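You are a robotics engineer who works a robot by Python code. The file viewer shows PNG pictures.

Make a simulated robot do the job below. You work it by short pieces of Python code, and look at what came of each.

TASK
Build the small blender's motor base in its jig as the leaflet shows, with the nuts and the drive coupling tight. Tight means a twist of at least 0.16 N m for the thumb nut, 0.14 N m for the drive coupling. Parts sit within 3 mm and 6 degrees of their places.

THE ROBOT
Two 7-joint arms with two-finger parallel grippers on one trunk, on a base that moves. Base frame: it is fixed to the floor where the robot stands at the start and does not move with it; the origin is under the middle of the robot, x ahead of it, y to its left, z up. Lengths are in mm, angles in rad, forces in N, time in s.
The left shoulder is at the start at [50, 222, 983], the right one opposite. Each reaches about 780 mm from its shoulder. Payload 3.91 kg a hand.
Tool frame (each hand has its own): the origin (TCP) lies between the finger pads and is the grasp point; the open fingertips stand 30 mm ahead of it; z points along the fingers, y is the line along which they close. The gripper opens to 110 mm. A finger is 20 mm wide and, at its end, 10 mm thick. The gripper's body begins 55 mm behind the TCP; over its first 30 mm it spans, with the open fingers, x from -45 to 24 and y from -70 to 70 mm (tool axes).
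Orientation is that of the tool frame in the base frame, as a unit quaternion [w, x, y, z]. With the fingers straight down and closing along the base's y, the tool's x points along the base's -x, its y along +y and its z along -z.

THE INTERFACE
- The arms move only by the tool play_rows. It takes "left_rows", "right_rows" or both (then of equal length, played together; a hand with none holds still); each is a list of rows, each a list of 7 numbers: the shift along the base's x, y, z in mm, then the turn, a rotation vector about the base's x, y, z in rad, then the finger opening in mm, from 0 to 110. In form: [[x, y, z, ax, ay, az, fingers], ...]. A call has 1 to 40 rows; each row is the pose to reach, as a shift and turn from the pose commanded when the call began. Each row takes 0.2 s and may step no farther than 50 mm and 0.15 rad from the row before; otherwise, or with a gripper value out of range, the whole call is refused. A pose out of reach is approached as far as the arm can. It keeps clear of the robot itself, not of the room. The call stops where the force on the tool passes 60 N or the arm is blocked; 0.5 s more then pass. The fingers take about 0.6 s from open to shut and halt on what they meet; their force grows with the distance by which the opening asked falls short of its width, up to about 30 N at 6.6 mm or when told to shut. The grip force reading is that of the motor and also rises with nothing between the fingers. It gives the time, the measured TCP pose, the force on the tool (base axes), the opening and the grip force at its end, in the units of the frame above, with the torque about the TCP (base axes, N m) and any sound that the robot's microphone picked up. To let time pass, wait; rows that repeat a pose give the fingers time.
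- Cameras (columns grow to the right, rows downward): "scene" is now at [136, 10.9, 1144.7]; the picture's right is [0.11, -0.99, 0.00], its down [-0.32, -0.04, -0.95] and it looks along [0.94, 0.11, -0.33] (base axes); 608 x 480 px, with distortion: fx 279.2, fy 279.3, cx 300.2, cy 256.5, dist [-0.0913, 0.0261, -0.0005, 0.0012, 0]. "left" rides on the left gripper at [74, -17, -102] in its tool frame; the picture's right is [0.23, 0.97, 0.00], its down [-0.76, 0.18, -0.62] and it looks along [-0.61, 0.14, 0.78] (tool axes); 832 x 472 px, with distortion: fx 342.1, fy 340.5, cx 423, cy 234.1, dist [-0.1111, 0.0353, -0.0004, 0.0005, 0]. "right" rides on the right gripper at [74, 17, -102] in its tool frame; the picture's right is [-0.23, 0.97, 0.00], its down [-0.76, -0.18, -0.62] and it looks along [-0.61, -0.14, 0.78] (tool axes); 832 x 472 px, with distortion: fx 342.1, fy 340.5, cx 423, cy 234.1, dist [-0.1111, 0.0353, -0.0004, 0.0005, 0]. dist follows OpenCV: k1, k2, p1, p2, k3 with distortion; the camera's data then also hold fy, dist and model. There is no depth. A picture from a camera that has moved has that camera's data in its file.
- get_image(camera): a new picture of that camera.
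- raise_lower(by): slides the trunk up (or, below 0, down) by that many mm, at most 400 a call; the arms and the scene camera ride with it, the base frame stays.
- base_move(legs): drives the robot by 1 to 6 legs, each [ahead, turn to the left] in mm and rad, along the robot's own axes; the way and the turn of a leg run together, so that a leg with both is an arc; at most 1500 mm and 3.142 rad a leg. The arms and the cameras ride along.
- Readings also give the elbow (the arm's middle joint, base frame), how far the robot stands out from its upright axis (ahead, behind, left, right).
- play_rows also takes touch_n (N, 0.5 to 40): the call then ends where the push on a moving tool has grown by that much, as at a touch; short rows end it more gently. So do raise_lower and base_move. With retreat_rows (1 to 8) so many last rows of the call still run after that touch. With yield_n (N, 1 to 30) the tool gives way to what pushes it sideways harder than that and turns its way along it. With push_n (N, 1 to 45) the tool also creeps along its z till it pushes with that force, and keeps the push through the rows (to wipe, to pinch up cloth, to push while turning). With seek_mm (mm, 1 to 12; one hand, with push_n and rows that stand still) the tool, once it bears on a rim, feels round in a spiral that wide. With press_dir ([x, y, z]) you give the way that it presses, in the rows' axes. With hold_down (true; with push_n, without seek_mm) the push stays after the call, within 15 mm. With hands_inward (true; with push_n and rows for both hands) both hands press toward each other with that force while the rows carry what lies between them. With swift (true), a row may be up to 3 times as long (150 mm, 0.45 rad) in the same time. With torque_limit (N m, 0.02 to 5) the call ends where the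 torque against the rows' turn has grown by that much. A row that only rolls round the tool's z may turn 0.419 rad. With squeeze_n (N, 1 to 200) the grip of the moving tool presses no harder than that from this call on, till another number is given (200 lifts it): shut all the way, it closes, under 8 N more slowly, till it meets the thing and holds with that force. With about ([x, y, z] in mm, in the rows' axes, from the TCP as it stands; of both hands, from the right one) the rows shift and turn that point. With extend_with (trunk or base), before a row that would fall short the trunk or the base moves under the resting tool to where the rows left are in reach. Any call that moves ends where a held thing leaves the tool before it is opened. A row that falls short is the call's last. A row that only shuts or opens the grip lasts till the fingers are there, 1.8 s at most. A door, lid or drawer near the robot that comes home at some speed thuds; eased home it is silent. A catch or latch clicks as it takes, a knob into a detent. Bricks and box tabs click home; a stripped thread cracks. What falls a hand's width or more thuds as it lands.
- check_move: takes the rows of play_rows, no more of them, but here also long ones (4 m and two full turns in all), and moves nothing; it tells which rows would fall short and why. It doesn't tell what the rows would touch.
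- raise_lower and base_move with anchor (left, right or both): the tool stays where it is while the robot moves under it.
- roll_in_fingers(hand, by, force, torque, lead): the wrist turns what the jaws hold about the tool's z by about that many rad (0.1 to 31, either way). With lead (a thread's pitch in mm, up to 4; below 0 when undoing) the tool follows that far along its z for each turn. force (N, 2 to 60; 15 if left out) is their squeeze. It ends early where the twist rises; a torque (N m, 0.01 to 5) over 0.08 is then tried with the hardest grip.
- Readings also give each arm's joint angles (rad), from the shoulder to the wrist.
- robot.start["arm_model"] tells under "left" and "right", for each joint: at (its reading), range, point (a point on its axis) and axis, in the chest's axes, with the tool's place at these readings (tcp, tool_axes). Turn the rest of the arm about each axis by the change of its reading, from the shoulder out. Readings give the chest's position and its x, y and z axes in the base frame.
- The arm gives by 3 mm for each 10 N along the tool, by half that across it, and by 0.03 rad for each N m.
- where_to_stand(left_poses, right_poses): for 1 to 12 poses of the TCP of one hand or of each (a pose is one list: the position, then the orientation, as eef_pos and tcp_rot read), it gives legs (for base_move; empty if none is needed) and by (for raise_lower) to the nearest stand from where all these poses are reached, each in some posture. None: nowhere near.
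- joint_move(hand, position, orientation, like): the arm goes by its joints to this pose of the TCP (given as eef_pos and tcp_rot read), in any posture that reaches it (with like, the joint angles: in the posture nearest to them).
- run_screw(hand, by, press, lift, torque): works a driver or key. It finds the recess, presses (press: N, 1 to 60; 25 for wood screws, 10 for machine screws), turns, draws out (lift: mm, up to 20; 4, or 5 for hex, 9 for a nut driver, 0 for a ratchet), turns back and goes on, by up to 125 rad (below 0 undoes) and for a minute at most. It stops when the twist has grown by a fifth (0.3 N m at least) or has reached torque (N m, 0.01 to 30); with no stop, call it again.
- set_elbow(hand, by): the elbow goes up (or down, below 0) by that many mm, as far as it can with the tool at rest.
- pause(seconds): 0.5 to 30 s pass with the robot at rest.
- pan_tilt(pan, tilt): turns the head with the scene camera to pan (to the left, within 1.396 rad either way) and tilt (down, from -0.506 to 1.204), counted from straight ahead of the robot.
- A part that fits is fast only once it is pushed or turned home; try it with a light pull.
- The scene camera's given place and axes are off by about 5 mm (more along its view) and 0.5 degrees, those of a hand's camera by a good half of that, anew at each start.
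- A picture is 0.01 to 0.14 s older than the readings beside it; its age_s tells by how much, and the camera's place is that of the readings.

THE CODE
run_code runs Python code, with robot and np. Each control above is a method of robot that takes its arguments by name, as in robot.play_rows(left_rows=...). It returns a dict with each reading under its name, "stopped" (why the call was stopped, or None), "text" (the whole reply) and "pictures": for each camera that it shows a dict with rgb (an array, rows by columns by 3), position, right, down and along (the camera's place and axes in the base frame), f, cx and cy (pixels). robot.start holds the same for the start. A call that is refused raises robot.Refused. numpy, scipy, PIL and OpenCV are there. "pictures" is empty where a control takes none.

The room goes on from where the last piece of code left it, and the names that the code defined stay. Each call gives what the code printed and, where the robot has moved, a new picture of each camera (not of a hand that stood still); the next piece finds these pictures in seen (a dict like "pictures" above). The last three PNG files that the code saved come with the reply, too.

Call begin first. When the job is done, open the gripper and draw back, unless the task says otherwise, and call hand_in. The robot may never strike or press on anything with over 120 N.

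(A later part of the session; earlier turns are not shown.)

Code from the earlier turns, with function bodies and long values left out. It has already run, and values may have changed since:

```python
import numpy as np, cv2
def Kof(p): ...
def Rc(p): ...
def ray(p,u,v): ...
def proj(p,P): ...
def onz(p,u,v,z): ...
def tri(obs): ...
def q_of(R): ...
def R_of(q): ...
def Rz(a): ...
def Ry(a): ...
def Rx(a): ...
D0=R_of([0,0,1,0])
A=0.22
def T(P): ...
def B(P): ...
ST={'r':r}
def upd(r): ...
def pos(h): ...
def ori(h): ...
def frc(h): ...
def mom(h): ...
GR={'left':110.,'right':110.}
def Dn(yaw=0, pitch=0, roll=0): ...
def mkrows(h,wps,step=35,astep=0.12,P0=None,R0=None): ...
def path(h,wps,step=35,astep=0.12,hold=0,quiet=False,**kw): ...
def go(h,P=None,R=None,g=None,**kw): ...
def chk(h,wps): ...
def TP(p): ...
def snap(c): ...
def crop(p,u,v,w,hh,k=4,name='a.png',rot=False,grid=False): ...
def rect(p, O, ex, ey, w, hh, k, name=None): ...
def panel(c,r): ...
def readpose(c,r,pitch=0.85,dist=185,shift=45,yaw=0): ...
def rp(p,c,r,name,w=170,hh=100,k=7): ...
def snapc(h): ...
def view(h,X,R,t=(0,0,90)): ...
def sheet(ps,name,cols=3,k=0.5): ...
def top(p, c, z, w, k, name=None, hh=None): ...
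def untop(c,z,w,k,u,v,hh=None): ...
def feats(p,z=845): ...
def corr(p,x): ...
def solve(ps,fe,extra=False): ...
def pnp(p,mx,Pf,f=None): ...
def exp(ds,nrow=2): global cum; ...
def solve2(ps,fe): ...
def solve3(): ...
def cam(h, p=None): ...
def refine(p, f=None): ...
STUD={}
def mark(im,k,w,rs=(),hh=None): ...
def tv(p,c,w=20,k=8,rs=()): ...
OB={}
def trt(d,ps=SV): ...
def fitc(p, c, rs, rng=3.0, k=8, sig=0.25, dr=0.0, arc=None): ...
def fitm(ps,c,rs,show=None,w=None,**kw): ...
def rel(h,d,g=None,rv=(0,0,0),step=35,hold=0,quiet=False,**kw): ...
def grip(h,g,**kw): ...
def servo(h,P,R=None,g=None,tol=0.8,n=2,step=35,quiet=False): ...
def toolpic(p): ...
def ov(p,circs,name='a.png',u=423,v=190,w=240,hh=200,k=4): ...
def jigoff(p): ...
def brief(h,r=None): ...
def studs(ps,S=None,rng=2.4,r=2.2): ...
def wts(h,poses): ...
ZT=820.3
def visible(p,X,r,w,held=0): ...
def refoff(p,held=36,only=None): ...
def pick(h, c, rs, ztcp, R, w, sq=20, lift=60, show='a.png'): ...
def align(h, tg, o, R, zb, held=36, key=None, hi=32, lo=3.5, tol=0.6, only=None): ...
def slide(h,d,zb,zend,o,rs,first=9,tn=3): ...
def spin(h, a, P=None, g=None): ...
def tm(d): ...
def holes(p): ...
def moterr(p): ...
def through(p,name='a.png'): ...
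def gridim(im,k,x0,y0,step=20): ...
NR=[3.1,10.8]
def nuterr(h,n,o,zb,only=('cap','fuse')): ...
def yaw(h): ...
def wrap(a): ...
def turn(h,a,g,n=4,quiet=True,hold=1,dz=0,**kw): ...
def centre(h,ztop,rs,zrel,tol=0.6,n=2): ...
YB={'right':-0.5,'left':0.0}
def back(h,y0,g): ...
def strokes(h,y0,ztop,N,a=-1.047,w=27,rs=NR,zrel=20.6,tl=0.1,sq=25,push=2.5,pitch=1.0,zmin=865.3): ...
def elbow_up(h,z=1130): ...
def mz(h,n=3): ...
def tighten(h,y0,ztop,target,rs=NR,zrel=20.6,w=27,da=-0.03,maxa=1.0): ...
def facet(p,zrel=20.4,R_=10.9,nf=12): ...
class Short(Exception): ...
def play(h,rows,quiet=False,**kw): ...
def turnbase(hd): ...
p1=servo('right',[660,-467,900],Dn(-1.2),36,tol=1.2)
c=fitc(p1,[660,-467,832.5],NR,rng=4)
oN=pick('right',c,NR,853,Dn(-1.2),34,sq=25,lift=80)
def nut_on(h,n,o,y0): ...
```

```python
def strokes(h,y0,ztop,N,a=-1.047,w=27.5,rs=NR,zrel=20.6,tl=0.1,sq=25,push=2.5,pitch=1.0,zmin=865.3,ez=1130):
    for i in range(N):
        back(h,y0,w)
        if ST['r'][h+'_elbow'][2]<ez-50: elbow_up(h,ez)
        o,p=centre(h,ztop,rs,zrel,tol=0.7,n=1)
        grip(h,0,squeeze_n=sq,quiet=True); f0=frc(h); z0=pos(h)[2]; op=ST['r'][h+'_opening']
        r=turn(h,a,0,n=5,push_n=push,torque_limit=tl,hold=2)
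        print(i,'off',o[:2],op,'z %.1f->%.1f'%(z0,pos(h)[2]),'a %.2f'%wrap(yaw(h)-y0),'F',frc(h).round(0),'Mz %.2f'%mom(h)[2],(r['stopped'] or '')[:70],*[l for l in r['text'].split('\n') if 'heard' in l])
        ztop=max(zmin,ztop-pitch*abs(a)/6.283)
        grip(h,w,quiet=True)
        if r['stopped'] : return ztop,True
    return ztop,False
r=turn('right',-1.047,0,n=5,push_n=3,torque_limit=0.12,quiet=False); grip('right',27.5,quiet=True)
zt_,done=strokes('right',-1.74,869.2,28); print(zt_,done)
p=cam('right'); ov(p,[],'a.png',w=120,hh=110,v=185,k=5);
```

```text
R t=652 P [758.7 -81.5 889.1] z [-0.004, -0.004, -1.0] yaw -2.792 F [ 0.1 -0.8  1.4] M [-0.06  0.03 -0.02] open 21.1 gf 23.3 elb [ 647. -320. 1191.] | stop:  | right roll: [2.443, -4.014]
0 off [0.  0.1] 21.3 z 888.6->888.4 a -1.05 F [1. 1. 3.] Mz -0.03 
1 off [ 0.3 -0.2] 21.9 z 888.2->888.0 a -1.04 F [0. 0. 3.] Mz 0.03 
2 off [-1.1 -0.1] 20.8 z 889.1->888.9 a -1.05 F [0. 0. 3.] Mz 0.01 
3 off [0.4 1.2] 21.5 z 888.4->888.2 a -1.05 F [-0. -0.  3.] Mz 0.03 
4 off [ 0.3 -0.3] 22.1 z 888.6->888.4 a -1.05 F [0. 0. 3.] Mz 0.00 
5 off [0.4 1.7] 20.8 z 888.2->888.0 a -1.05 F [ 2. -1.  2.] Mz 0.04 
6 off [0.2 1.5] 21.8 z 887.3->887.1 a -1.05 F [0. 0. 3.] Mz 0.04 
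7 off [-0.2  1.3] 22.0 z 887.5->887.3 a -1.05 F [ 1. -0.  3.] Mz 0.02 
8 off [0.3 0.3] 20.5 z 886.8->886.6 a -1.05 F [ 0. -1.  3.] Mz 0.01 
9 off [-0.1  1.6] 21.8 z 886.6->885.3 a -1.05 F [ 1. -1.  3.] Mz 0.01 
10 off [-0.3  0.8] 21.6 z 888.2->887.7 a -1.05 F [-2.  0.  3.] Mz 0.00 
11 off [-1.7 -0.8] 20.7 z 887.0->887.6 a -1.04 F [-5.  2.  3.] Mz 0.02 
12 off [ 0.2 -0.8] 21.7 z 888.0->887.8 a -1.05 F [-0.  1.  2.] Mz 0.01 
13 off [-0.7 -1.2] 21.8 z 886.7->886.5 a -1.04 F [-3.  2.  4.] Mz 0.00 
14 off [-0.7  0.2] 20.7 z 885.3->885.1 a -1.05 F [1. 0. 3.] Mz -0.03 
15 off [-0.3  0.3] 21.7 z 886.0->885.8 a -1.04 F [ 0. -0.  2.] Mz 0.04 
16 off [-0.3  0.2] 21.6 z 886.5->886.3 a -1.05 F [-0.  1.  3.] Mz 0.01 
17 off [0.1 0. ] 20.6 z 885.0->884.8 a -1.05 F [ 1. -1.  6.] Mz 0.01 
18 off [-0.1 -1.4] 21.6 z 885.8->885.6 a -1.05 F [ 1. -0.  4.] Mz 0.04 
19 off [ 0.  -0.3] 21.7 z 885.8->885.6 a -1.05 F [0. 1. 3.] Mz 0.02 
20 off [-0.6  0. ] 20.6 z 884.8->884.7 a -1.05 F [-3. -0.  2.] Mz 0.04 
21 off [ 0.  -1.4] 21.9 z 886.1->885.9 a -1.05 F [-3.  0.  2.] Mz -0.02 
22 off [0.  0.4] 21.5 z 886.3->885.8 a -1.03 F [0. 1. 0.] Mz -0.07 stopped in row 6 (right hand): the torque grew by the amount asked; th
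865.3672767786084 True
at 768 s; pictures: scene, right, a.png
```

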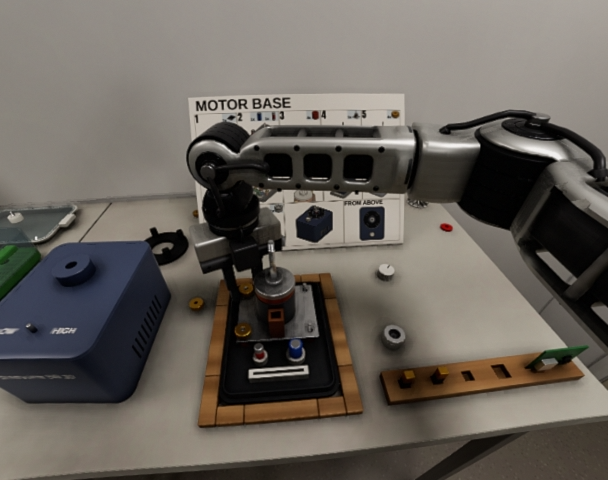

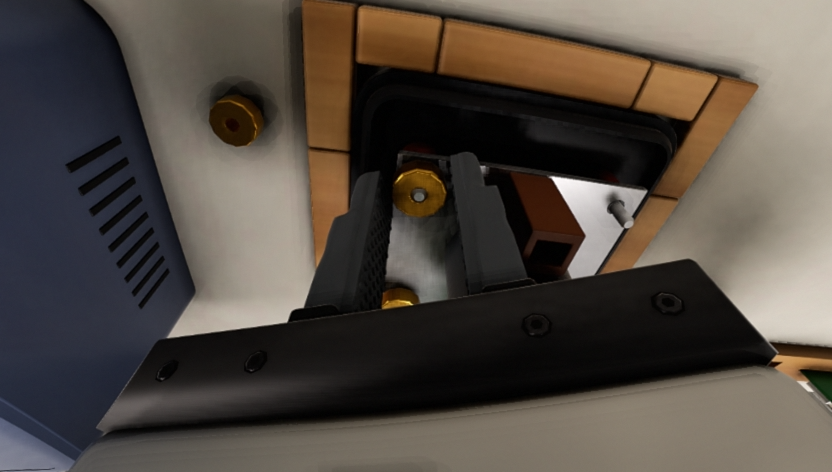

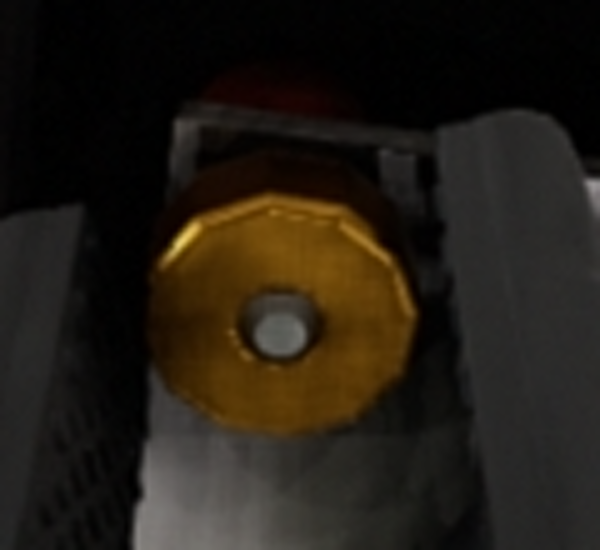

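```python
def tighten(h,y0,ztop,target,rs=NR,zrel=20.6,w=27.5,da=-0.08,N=12):
    back(h,y0,w); o,p=centre(h,ztop,rs,zrel,tol=0.6,n=2)
    grip(h,0,squeeze_n=200,quiet=True); ya=yaw(h); print('start',o[:2],ST['r'][h+'_opening'],'Mz0 %.3f'%mom(h)[2]); ms=[]
    for i in range(N):
        turn(h,da,0,n=2,hold=0); m=mom(h)[2]; ms.append(m)
        print('  a %.3f'%wrap(yaw(h)-ya),ST['r'][h+'_opening'],'Mz %.2f'%m,frc(h).round(0),*[l for l in ST['r']['text'].split('\n') if 'heard' in l])
        if (len(ms)>1 and min(ms[-2:])>=target-0.03 and np.mean(ms[-2:])>=target) or m>target+0.1: return True
    return False
ok=tighten('right',-1.74,865.4,0.25); print(ok)
```

```text
start [-0.3  0.2] 20.5 Mz0 0.020
  a -0.076 20.5 Mz 0.12 [-2. -2.  0.]
  a -0.158 20.5 Mz 0.10 [-4. -1.  0.]
  a -0.236 20.5 Mz 0.13 [-3.  0.  0.]
  a -0.310 20.5 Mz 0.12 [-3. -1. -0.]
  a -0.395 20.5 Mz 0.14 [-4.  0.  0.]
  a -0.472 20.5 Mz 0.12 [-3.  0.  0.]
  a -0.552 20.5 Mz 0.16 [-4. -2.  1.]
  a -0.636 20.5 Mz 0.16 [-3.  0.  0.]
  a -0.713 20.5 Mz 0.18 [-2.  0. -0.]
  a -0.791 20.5 Mz 0.19 [-3. -1.  0.]
  a -0.874 20.5 Mz 0.19 [-3. -0.  0.]
  a -0.950 20.5 Mz 0.20 [-3.  0. -0.]
False
at 779 s; pictures: scene, right
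```

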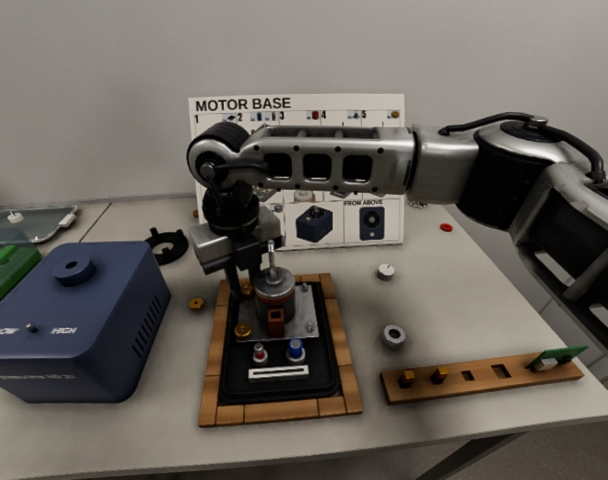

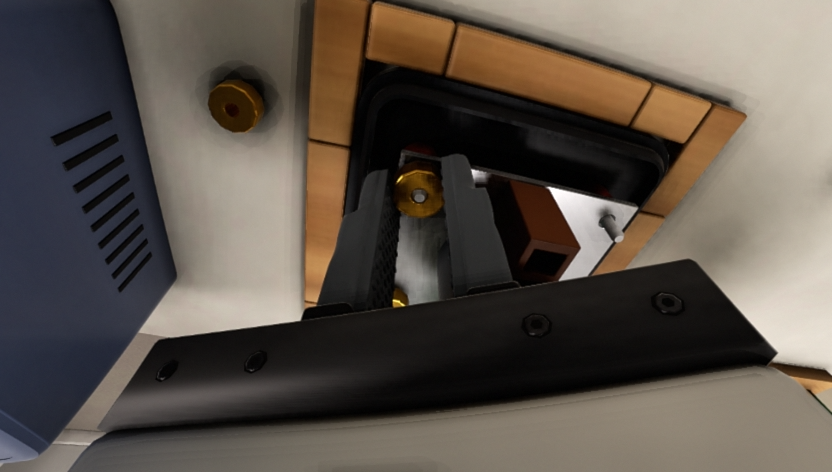

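```python
grip('right',27.5,quiet=True)
ok=tighten('right',-1.74,865.3,0.25); print(ok)
```

```text
start [-0.2 -0.1] 21.2 Mz0 -0.010
  a -0.074 21.1 Mz -0.02 [-4. -2.  0.]
  a -0.153 20.4 Mz 0.22 [-2.  0.  1.]
  a -0.228 20.4 Mz 0.19 [-3. -0. -1.]
  a -0.312 20.4 Mz 0.25 [-3.  1.  0.]
  a -0.385 20.4 Mz 0.24 [-4.  1.  0.]
  a -0.467 20.4 Mz 0.27 [-3.  0. -1.]
True
at 785 s; pictures: scene, right
```

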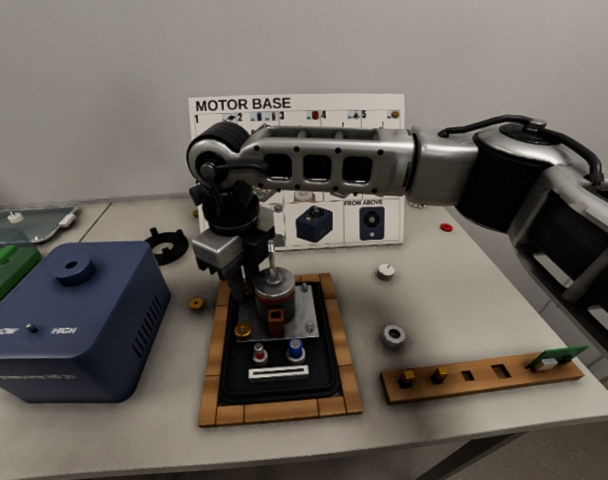

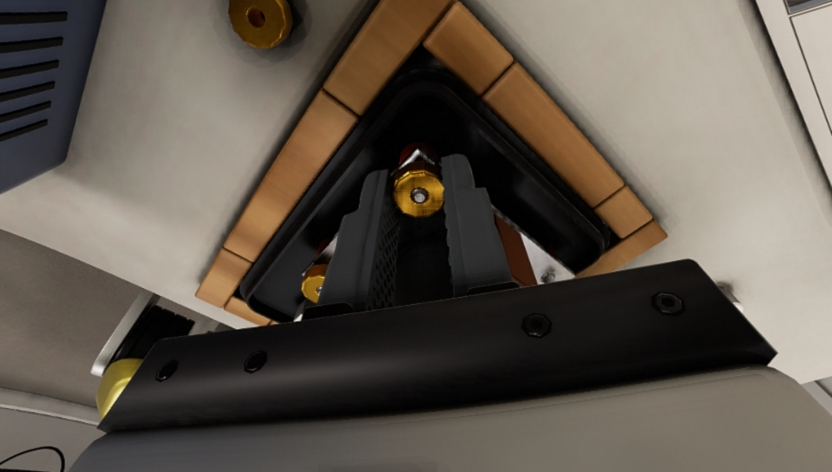

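```python
grip('right',28,quiet=True); rel('right',[0,0,160],step=12,quiet=True)
go('right',[660,-420,1040],Dn(-1.2),36)
SH=[]
for P,R in[([690,130,1090],Dn(0)),([720,130,1090],Dn(0.8)),([720,110,1090],Dn(1.57)),([740,130,1090],Dn(2.6)),([750,20,1060],Dn(1.57))]:
    go('left',P,R,110,hold=2,quiet=True); SH.append(cam('left'))
brief('left')
sheet(SH,'a.png',2,0.8)
```

```text
R t=792 P [ 658.3 -418.5 1038.4] z [-0.003, -0.0, -1.0] yaw -1.207 F [ 0.1 -0.3 -0.4] M [-0.   -0.05 -0.01] open 36.4 gf 0.0 elb [ 495. -622. 1109.] | stop:  | right roll: [4.014, -1.92]
L t=801 P [ 749.5   21.2 1060.2] z [-0.006, -0.002, -1.0] yaw 1.569 F [-1.4 -0.5 -0.1] M [ 0.02 -0.01 -0.03] open 109.9 gf 0.1 elb [ 571.  246. 1233.] | stop:  | left roll: [2.443, -3.84]
at 801 s; pictures: scene, right, left, a.png
```

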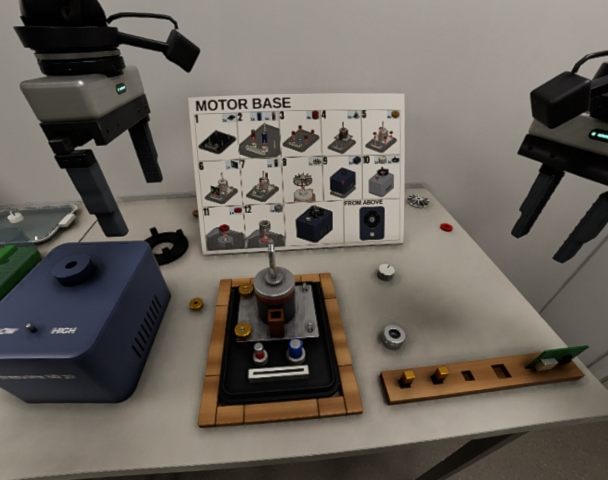

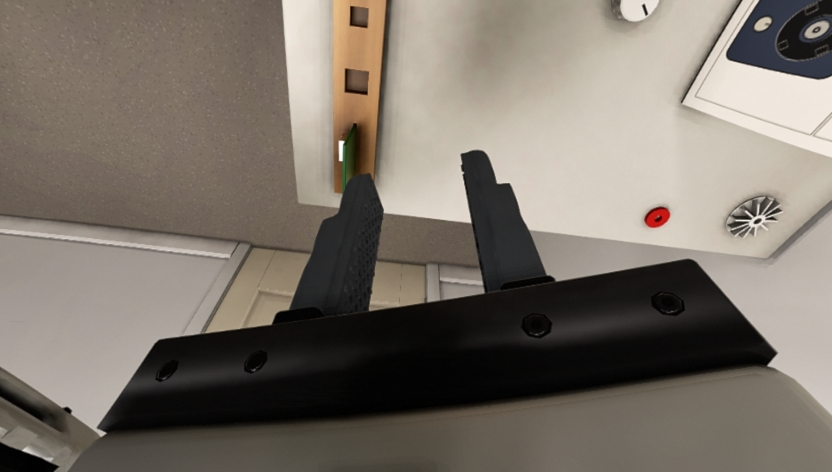

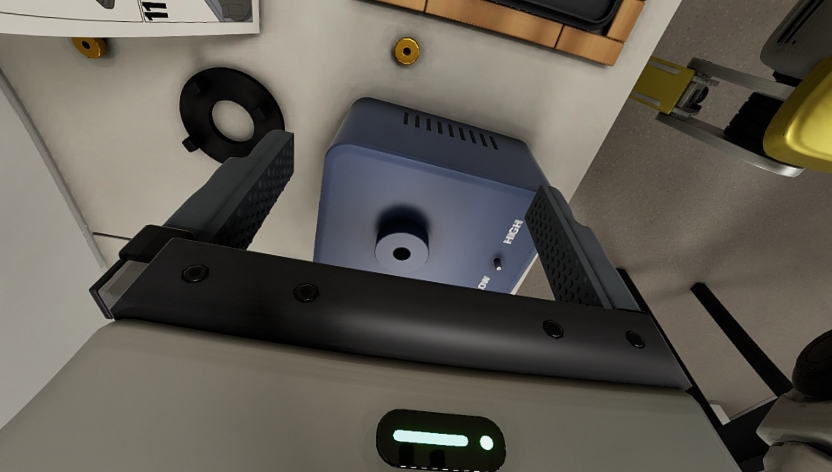

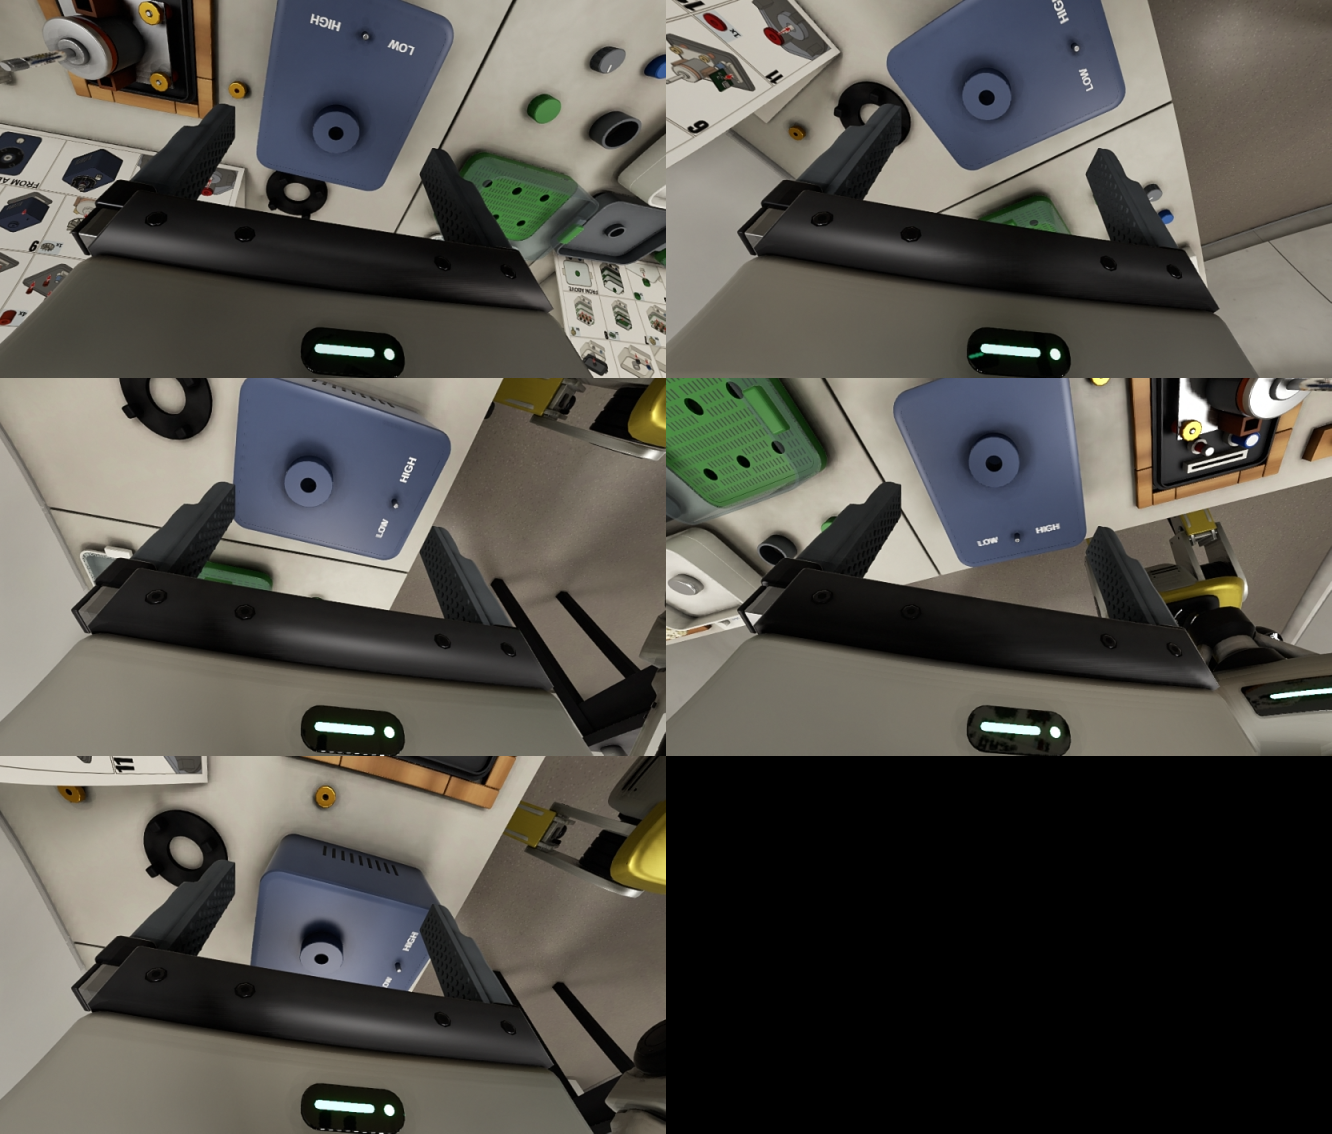

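```python
for n,d in dict(boss={0:(335,133),1:(320,97),2:(308,107),3:(327,85),4:(321,203)},pin={0:(366,37),1:(411,49),2:(396,128),3:(351,162),4:(399,215)},low={0:(388,42),1:(414,69),2:(383,143),3:(332,164)},nutC={0:(237,90),4:(325,41)},ringc={0:(295,192),2:(166,19),4:(186,96)}).items():
    OB[n],e=tri([(SH[t],u/.8,v/.8) for t,(u,v) in d.items()]); print(n,OB[n],e)
print(fitc(SH[2],OB['boss'],[19],dr=2),fitc(SH[2],OB['boss'],[5.5],dr=1.5))
zt=OB['low'][2]
sheet([gridim(top(p,[710,130],zt,220,2.5,hh=260),2.5,-110,-130) for p in (SH[2],SH[3])]+[gridim(top(SH[4],[710,130-50],ZT,220,2.5,hh=260),2.5,-110,-130)],'a.png',3,1)
```

```text
boss [739.59 137.96 952.34] [[-0.1, 0.4], [0.4, -0.3], [0.1, 0.1], [0.1, 1.0], [-0.9, -0.6]]
pin [649.66 142.92 945.53] [[-1.0, -0.7], [-0.1, -1.3], [-0.1, 0.4], [-0.9, 1.1], [-1.3, -0.2]]
low [652.41 164.21 939.16] [[-0.6, 3.7], [2.0, 0.0], [3.3, -0.6], [-0.9, -1.7]]
nutC [766.14   6.06 830.79] [[-0.2, -0.2], [-0.3, 0.2]]
ringc [931.25 110.01 825.85] [[1.6, 0.5], [0.8, -4.6], [-0.6, 1.9]]
(array([742.19, 134.96, 952.34]), np.float64(0.5499999999999985)) (array([738.19, 138.56, 952.34]), np.float64(0.7499999999999987))
at 801 s; pictures: a.png
```

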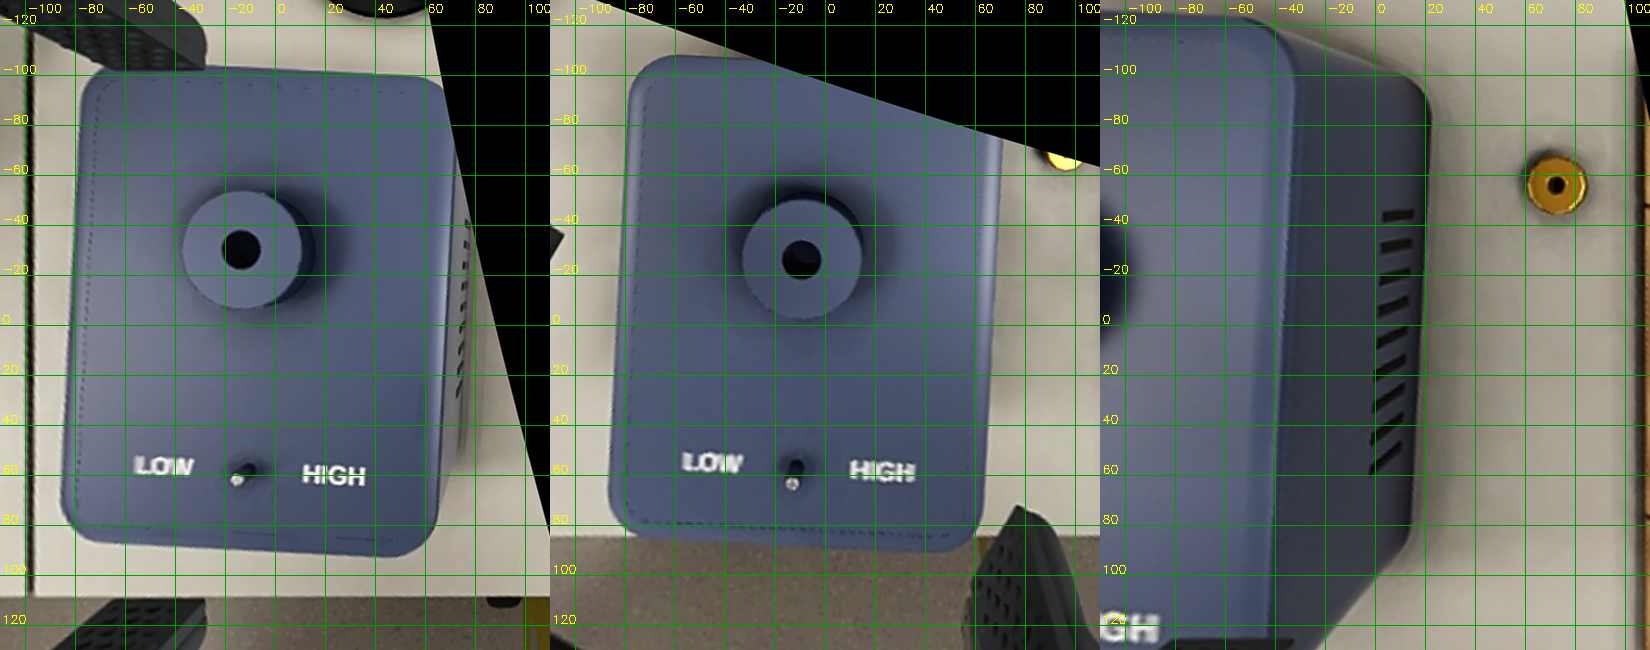

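```python
RL=Dn(1.53)
go('left',[766,4,1000],RL,36,quiet=True)
go('left',[766,4,900],RL,36,step=8,touch_n=3,hold=1)
p1=cam('left'); c=fitc(p1,[766,5,832.5],NR,rng=4); print(c)
oN=pick('left',c,NR,853,RL,34,sq=25,lift=190)
```

```text
L t=807 P [763.5   3.1 899.5] z [0.0, 0.0, -1.0] yaw 1.531 F [-0.1  0.2  0.2] M [-0.03 -0.01  0.  ] open 36.0 gf 0.1 elb [ 617.  234. 1174.] | stop:  | left roll: [2.443, -3.665]
[765.9   5.3 832.5]
  off [  0.31   0.28 -20.52] -0.02131205253999724
L t=810 P [766.5   6.  853. ] z [0.008, -0.004, -1.0] yaw 1.529 F [-0.3 -0.8 -0.4] M [-0.01  0.01  0.05] open 22.0 gf 22.8 elb [ 624.  234. 1154.] | stop:  | left roll: [2.443, -3.665]
L t=814 P [ 767.3    5.7 1043.5] z [0.001, -0.004, -1.0] yaw 1.529 F [ 0.1 -0.6  0.4] M [0.02 0.03 0.01] open 22.0 gf 22.6 elb [ 587.  232. 1224.] | stop:  | left roll: [2.443, -4.014]
  in hand [ -0.3    0.3  -20.42]
at 814 s; pictures: scene, left, a.png
```

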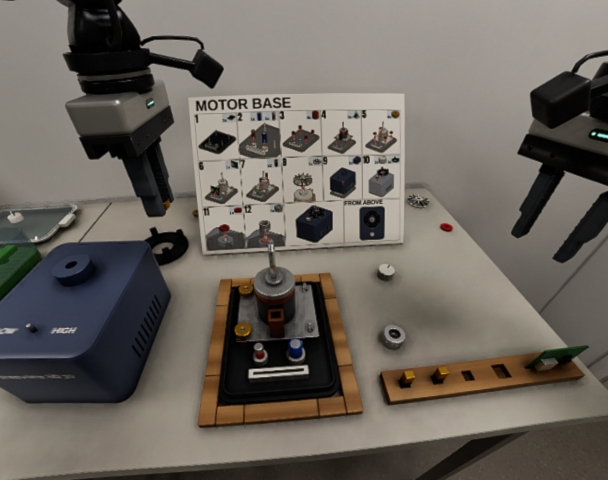

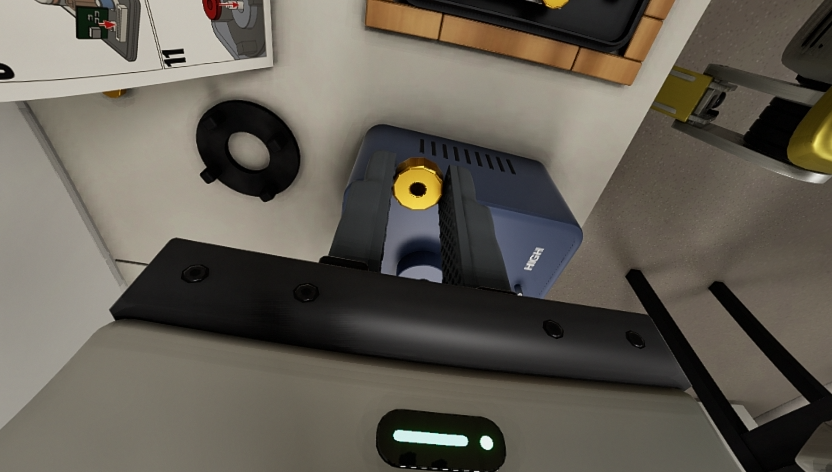

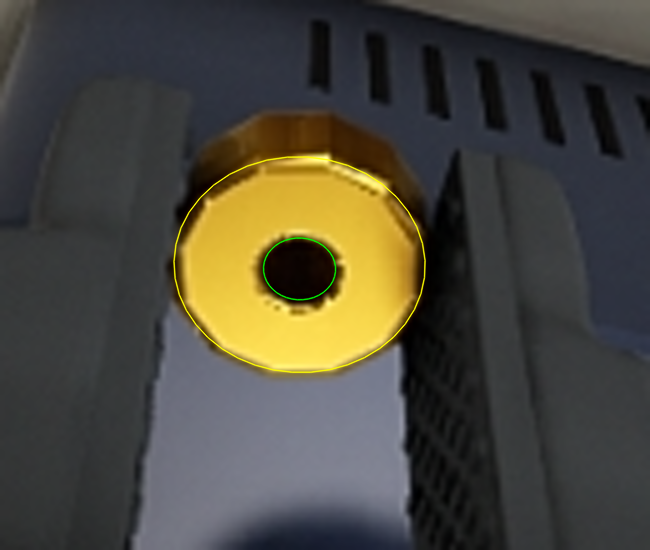

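```python
YB['left']=0.3
go('right',[620,-540,1020],Dn(-0.6),36)
b=nut_on('left','FR',oN,1.40)
```

```text
R t=816 P [ 630.1 -519.2 1024.3] z [0.003, -0.004, -1.0] yaw -0.703 F [-0.4  0.4  1. ] M [ 0.04 -0.01  0.02] open 36.4 gf 0.0 elb [ 406. -647. 1083.] | stop:  | right hand out of reach, approached as far as the arm can: row 6 (row 6: joint 1, 6 at its end (1 is at the shoulder); short by 24.0 mm and 0.105 rad) ; right roll: [4.712, -1.047]
Traceback (most recent call last):
  File "code93", line 3, in <module>
    go('right',[620,-540,1020],Dn(-0.6),36)
    ~~^^^^^^^^^^^^^^^^^^^^^^^^^^^^^^^^^^^^^
  File "code7", line 38, in go
    def go(h,P=None,R=None,g=None,**kw): return path(h,[(P,R,g)],**kw)
                                                ~~~~^^^^^^^^^^^^^^^^^^
  File "code7", line 37, in path
    return play(h,rows,quiet,**kw)
  File "code85", line 5, in play
    if 'out of reach' in r['text'] or (r['stopped'] and not kw): brief(h,r); raise Short()
                                                                             ^^^^^^^^^^^^^
Short
at 816 s; pictures: scene, right
```

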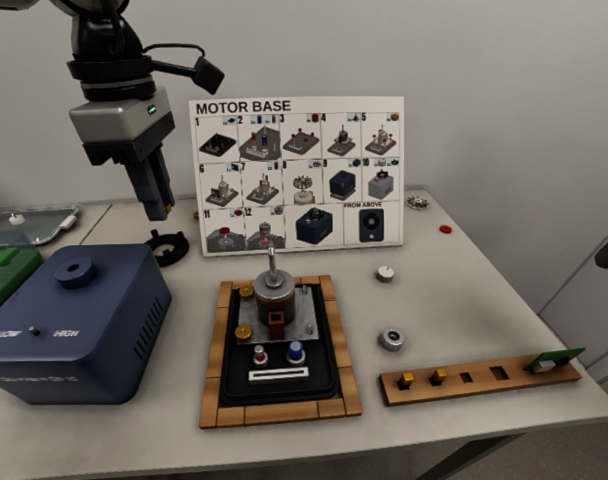

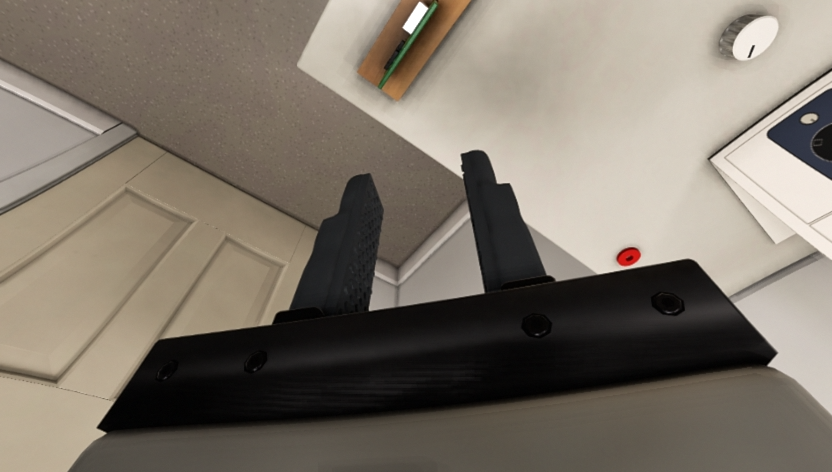

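```python
b=nut_on('left','FR',oN,1.40)
```

```text
stud seen [1.1 0.5 0. ] d [ 2.63 -0.63]
left at [ 686.54 -174.25  903.8 ] err [ 1.62 -0.7  -0.42] rot [ 3. -3. -3.] it 1 stop None
L t=826 P [ 685.6 -174.6  899.6] z [0.002, 0.001, -1.0] yaw 1.397 F [-0.9 -0.9 -0.5] M [-0.01 -0.01  0.02] open 22.0 gf 22.5 elb [ 642.   85. 1202.] | stop: stopped in row 6 (left hand): the force on the tool changed by as much as was asked | left roll: [2.793, -3.665]
bottom 866.9787758500296
L t=834 P [ 685.6 -175.6  890.3] z [-0.009, 0.006, -1.0] yaw 1.405 F [-2.2 -0.5 -1.1] M [0.07 0.07 0.01] open 22.0 gf 22.8 elb [ 647.   87. 1190.] | stop: stopped in row 3 (left hand): it sank and bears again, or is held from two sides | left roll: [2.793, -3.491] ; the left tool went since the first touch: [0.5, -0.3, -0.4]
bottom 857.6787758500295
at 834 s; pictures: scene, left, b.png
```

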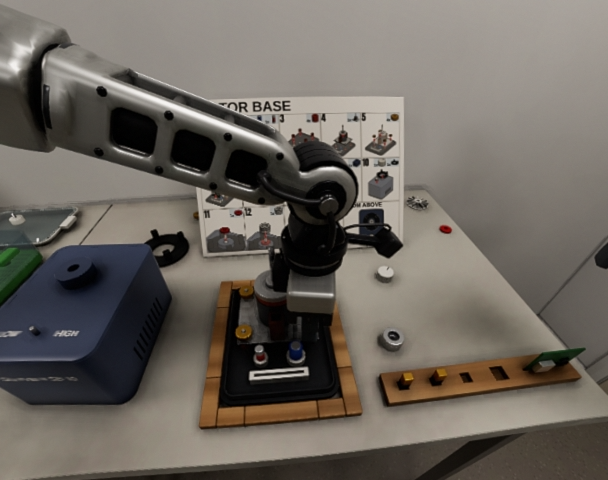

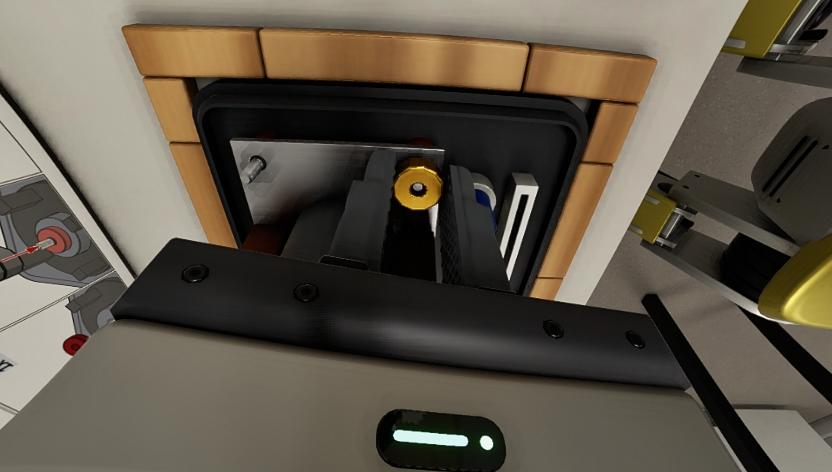

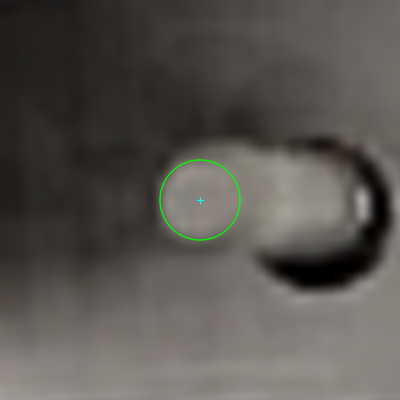

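```python
r=turn('left',-1.047,0,n=5,push_n=3,torque_limit=0.12,quiet=False); grip('left',27,quiet=True)
zt_,done=strokes('left',1.40,869.2,28,w=27,zrel=21,ez=1170); print(zt_,done)
p=cam('left'); ov(p,[],'a.png',w=120,hh=110,v=185,k=5);
```

```text
L t=835 P [ 685.2 -175.6  890.1] z [-0.001, 0.01, -1.0] yaw 0.358 F [-3.3  0.7  2.3] M [-0.02  0.    0.03] open 22.0 gf 22.6 elb [ 660.   97. 1166.] | stop:  | left roll: [1.745, -4.712]
0 off [-0.6 -0.6] 21.1 z 889.6->889.6 a -1.05 F [-0.  0.  3.] Mz 0.04 
1 off [ 0.3 -0.1] 21.5 z 889.9->889.7 a -1.04 F [ 2. -1.  2.] Mz -0.02 
2 off [0.1 0.3] 21.8 z 888.7->888.5 a -1.05 F [ 3. -1.  2.] Mz -0.01 
3 off [-0.9 -0.6] 20.7 z 887.9->888.2 a -1.04 F [ 2. -1.  2.] Mz 0.02 
4 off [0.1 0.3] 21.5 z 889.6->888.5 a -1.04 F [2. 0. 2.] Mz 0.01 
5 off [-0.3 -0.3] 21.9 z 888.0->887.8 a -1.05 F [ 3. -1.  4.] Mz 0.00 
6 off [ 1.  -0.3] 20.8 z 888.3->888.1 a -1.04 F [-0.  1.  3.] Mz 0.00 
7 off [-0.2 -0.3] 21.4 z 888.1->887.8 a -1.05 F [ 3. -2.  2.] Mz 0.04 
8 off [-0.2  0.1] 22.0 z 887.7->887.5 a -1.04 F [ 2. -2.  2.] Mz 0.01 
9 off [-0.3 -0.1] 20.6 z 888.6->888.5 a -1.05 F [ 2. -3.  2.] Mz 0.02 
10 off [0. 0.] 21.8 z 885.7->885.8 a -1.05 F [ 3. -0.  2.] Mz 0.01 
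11 off [0.4 0.4] 22.0 z 886.6->886.4 a -1.05 F [2. 0. 4.] Mz 0.03 
elbow [ 652.   93. 1180.] None
12 off [0.4 0. ] 20.6 z 887.5->886.8 a -1.05 F [ 4. -1.  3.] Mz 0.03 
13 off [-0.6  0.7] 21.9 z 886.0->885.8 a -1.05 F [ 3. -0.  3.] Mz 0.01 
14 off [-1.1 -0.8] 21.7 z 887.6->887.4 a -1.04 F [ 5. -1.  2.] Mz 0.02 
15 off [-0.5 -0.9] 20.6 z 885.6->885.4 a -1.05 F [ 2. -0.  3.] Mz 0.02 
16 off [-0.8 -1. ] 21.6 z 886.1->886.3 a -1.05 F [ 3. -3.  4.] Mz 0.04 
17 off [ 0.9 -0.2] 22.0 z 886.4->886.2 a -1.05 F [ 3. -2.  1.] Mz 0.00 
18 off [-1.   0.8] 20.6 z 885.9->885.7 a -1.05 F [ 4. -1.  3.] Mz 0.03 
19 off [0.  0.4] 21.8 z 887.8->885.9 a -1.05 F [ 2. -2.  3.] Mz 0.01 
20 off [ 0.  -0.2] 22.3 z 885.6->885.4 a -1.04 F [3. 1. 4.] Mz 0.02 
21 off [0.6 0.3] 20.8 z 885.2->885.0 a -1.05 F [3. 0. 2.] Mz 0.00 
22 off [0.5 0. ] 21.7 z 884.3->883.9 a -1.03 F [ 1. -0. -1.] Mz -0.06 stopped in row 6 (left hand): the torque grew by the amount asked; the
865.3672767786084 True
at 956 s; pictures: scene, left, a.png
```

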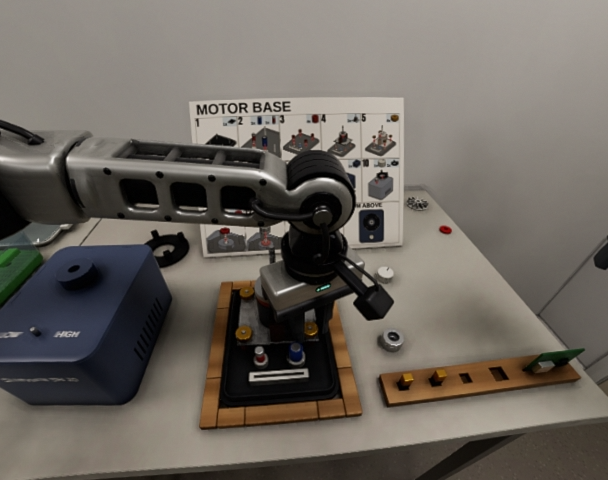

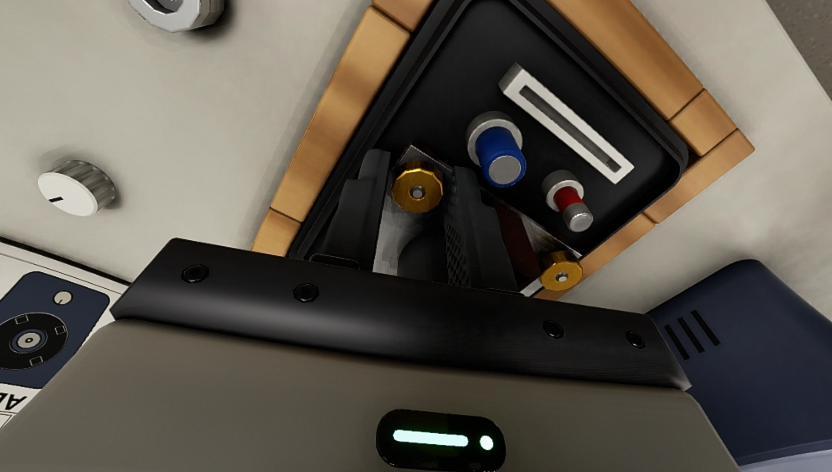

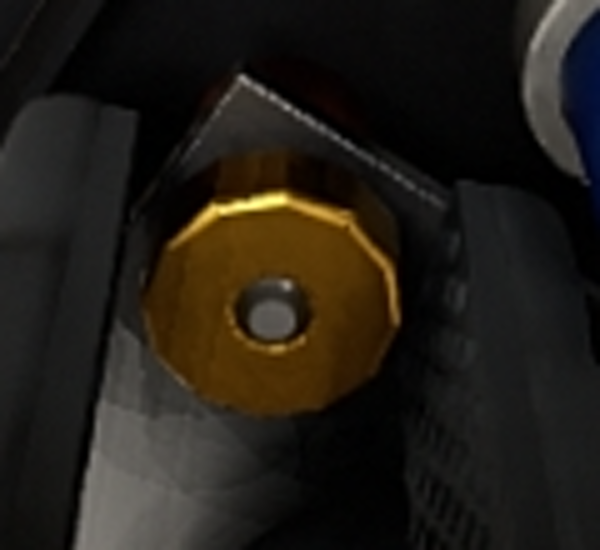

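```python
upd(robot.pause(seconds=0.5)); brief('left')
rel('left',[0,0,2],hold=1,quiet=True); back('left',1.40,27); elbow_up('left',1170)
for k in range(3):
    ok=tighten('left',1.40,865.4,0.25,zrel=21.5,w=27); print(ok)
    grip('left',27,quiet=True)
    if ok: break
```

```text
L t=956 P [ 683.1 -173.8  883.9] z [0.002, 0.0, -1.0] yaw 0.367 F [0.  0.9 0.3] M [-0.02 -0.02  0.02] open 26.7 gf 0.0 elb [ 669.  115. 1108.] | stop:  | 
elbow [ 657.   96. 1166.] None
start [0.  0.2] 22.0 Mz0 -0.020
  a -0.074 22.0 Mz 0.09 [0. 0. 0.]
  a -0.156 22.0 Mz 0.09 [ 2. -0.  0.]
  a -0.232 22.0 Mz 0.11 [ 3. -1.  0.]
  a -0.312 22.0 Mz 0.11 [ 3. -1. -1.]
  a -0.394 21.9 Mz 0.12 [ 3. -0. -0.]
  a -0.481 21.0 Mz -0.01 [ 2. -2.  0.]
  a -0.558 20.5 Mz -0.03 [ 3. -2. -0.]
  a -0.634 20.4 Mz 0.11 [1. 3. 1.]
  a -0.712 20.4 Mz 0.12 [2. 1. 0.]
  a -0.792 20.5 Mz 0.13 [3. 1. 0.]
  a -0.876 20.5 Mz 0.16 [ 1. -1.  0.]
  a -0.954 20.5 Mz 0.06 [ 0. -1. -0.]
False
start [ 0.1 -0.1] 21.4 Mz0 0.020
  a -0.076 20.9 Mz 0.03 [0. 1. 0.]
  a -0.153 20.6 Mz 0.11 [ 2. -1.  0.]
  a -0.235 20.5 Mz 0.19 [ 1. -0.  0.]
  a -0.319 20.4 Mz 0.17 [ 2. -1. -1.]
  a -0.395 20.4 Mz 0.20 [ 0. -0.  0.]
  a -0.472 20.4 Mz 0.21 [0. 1. 0.]
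  a -0.558 20.4 Mz 0.20 [0. 0. 0.]
  a -0.630 20.4 Mz 0.18 [-0.  0.  0.]
  a -0.709 20.4 Mz 0.20 [-1. -0. -1.]
  a -0.790 20.4 Mz 0.25 [ 3. -1.  1.]
  a -0.873 20.4 Mz 0.22 [-1. -0.  0.]
  a -0.950 20.4 Mz 0.23 [ 2. -1. -0.]
False
start [0.2 0.4] 21.2 Mz0 0.010
  a -0.076 20.7 Mz -0.03 [ 0. -0.  0.]
  a -0.151 20.7 Mz 0.20 [1. 1. 2.]
  a -0.227 20.3 Mz 0.27 [ 3. -1.  0.]
  a -0.310 20.3 Mz 0.26 [ 3. -1.  2.]
True
at 986 s; pictures: scene, left
```

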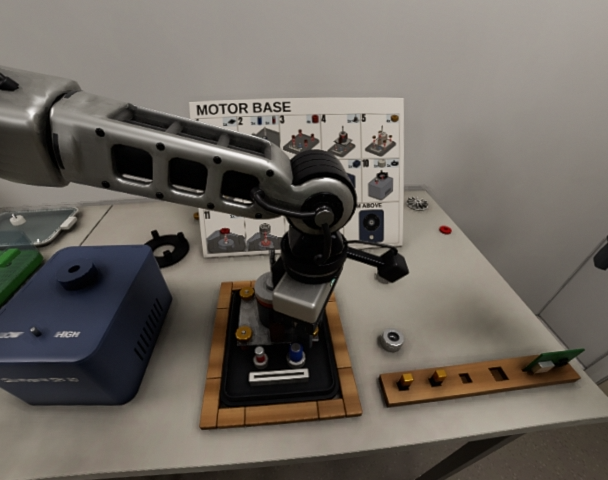

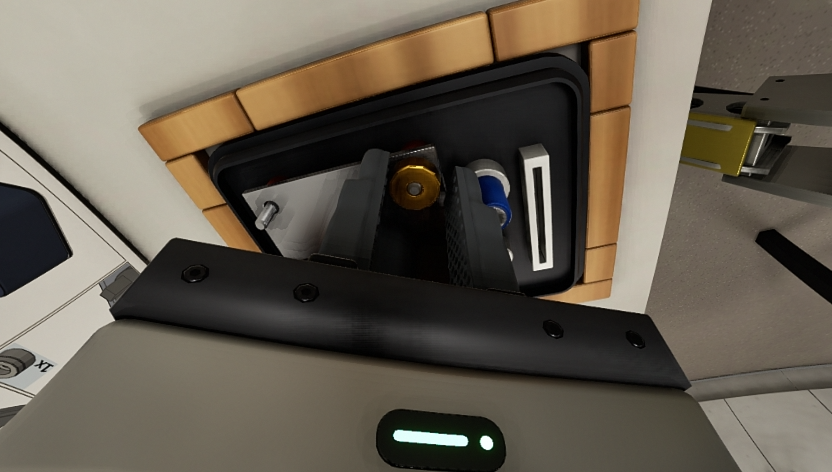

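```python
back('left',0.88,28); rel('left',[0,0,165],step=12,quiet=True)
go('left',[700,130,1090],Dn(1.5),40,quiet=True)
spin('left',2.6,[700,200,1090])
turnbase(-0.7); upd(robot.pan_tilt(pan=0.9,tilt=0.6))
RD=Dn(-1.1,0.35)
def tiptcp(X,R,x=0): return np.array(X,float)-R[:,2]*30-R[:,0]*x
PD=tiptcp([1062,56,824.3],RD,4); print(PD, yaw('left'))
chk('left',[([820,140,1090],Dn(-1.8)),(PD-RD[:,2]*200,RD),(PD,RD)])
```

```text
L t=997 P [ 700.3  199.7 1089.5] z [0.007, -0.002, -1.0] yaw -2.179 F [-0.5  0.8  0.5] M [-0.   -0.01  0.01] open 40.6 gf 0.0 elb [ 470.  352. 1190.] | stop:  | left roll: [4.538, -1.396]
None [346.2, -52.7, -0.481] [ 327.65 -126.25 1072.8 ]
R t=1000 P [ 296.9 -621.7 1024.5] z [-0.0, -0.003, -1.0] yaw -1.421 F [ 0.7 -0.2  1.4] M [ 0.01 -0.01  0.  ] open 36.4 gf 0.1 elb [  44. -570. 1086.] | stop:  | 
L t=1000 P [ 823.8 -126.3 1089.7] z [0.006, 0.0, -1.0] yaw -2.904 F [ 0.3 -0.1  0.8] M [-0.03  0.02 -0.01] open 40.6 gf 0.0 elb [ 749.  138. 1191.] | stop:  | 
[1059.04   61.82  853.85] -2.9036552900513297
left hand would fall short: row 4, 5, 6, 7, 8, 9, 10, 11, 12, 13, 14 (row 4: joint 1, 6 at its end (1 is at the shoulder); short by 33.0 mm and 0.14 rad; another posture of the arm reaches the last pose; with extend_with the robot looks for a place from which the rows are in reach)
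at 1001 s; pictures: scene, right, left
```

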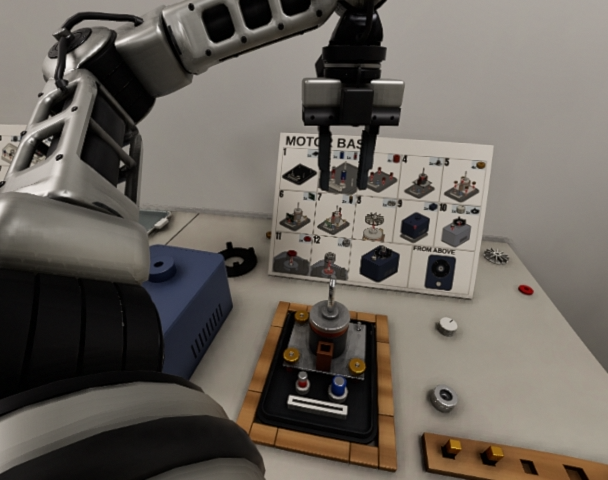

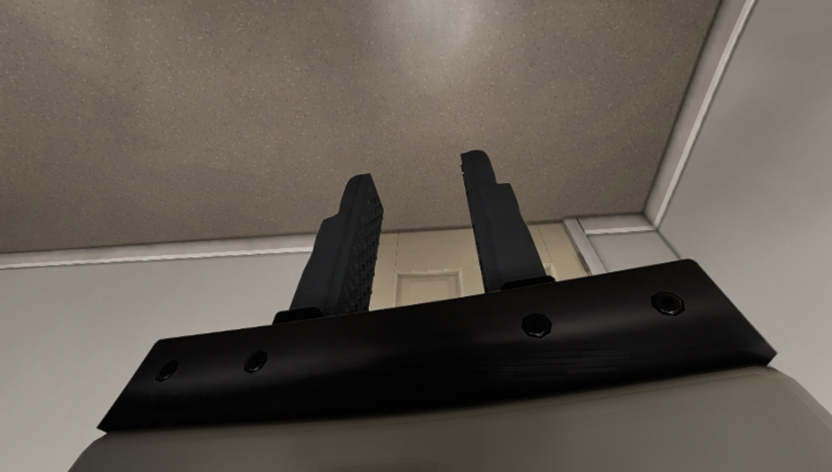

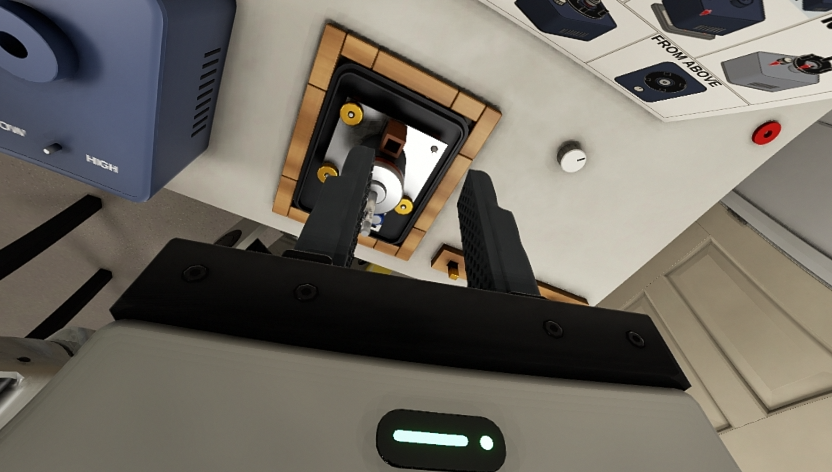

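```python
W1=[([860,-40,1030],Dn(-2.5)),([900,130,1010],Dn(-1.7,0.1)),(PD-RD[:,2]*140,RD)]
chk('left',W1+[(PD,RD)])
```

```text
left hand would fall short: row 6 (row 6: joint 6 at its end (1 is at the shoulder); short by 31.0 mm and 0.14 rad; another posture of the arm reaches the last pose; with extend_with the robot looks for a place from which the rows are in reach)
at 1001 s; pictures: scene
```

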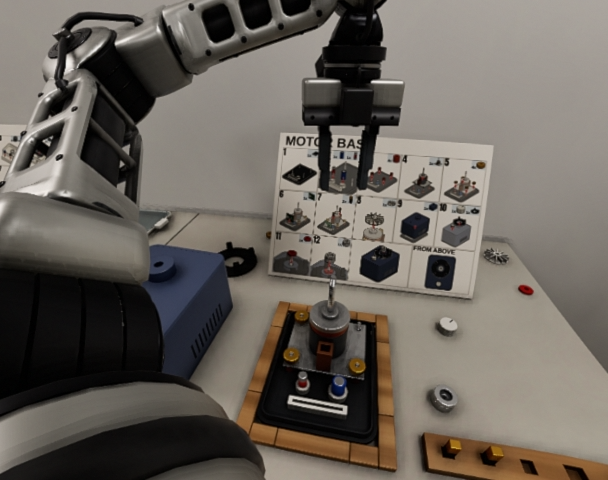

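```python
print(ST['r']['left_joint angles'])
for W in ([([880,-40,1020],Dn(-2.5)),([920,110,970],Dn(-1.7,0.0)),(PD-RD[:,2]*110,RD)],
          [([880,-40,1020],Dn(-2.6)),([920,60,980],Dn(-2.0)),([950,110,960],Dn(-1.1,0.1)),(PD-RD[:,2]*100,RD)],
          [([880,-60,1020],Dn(-1.9)),([920,60,980],Dn(-1.1,0.1)),([950,110,960],Dn(-1.1,0.2)),(PD-RD[:,2]*100,RD)]):
    chk('left',W+[(PD,RD)])
```

```text
[2.513, 1.084, -2.056, 1.785, -1.093, 1.841, 1.604]
every row is in reach
every row is in reach
every row is in reach
at 1001 s; pictures: scene
```

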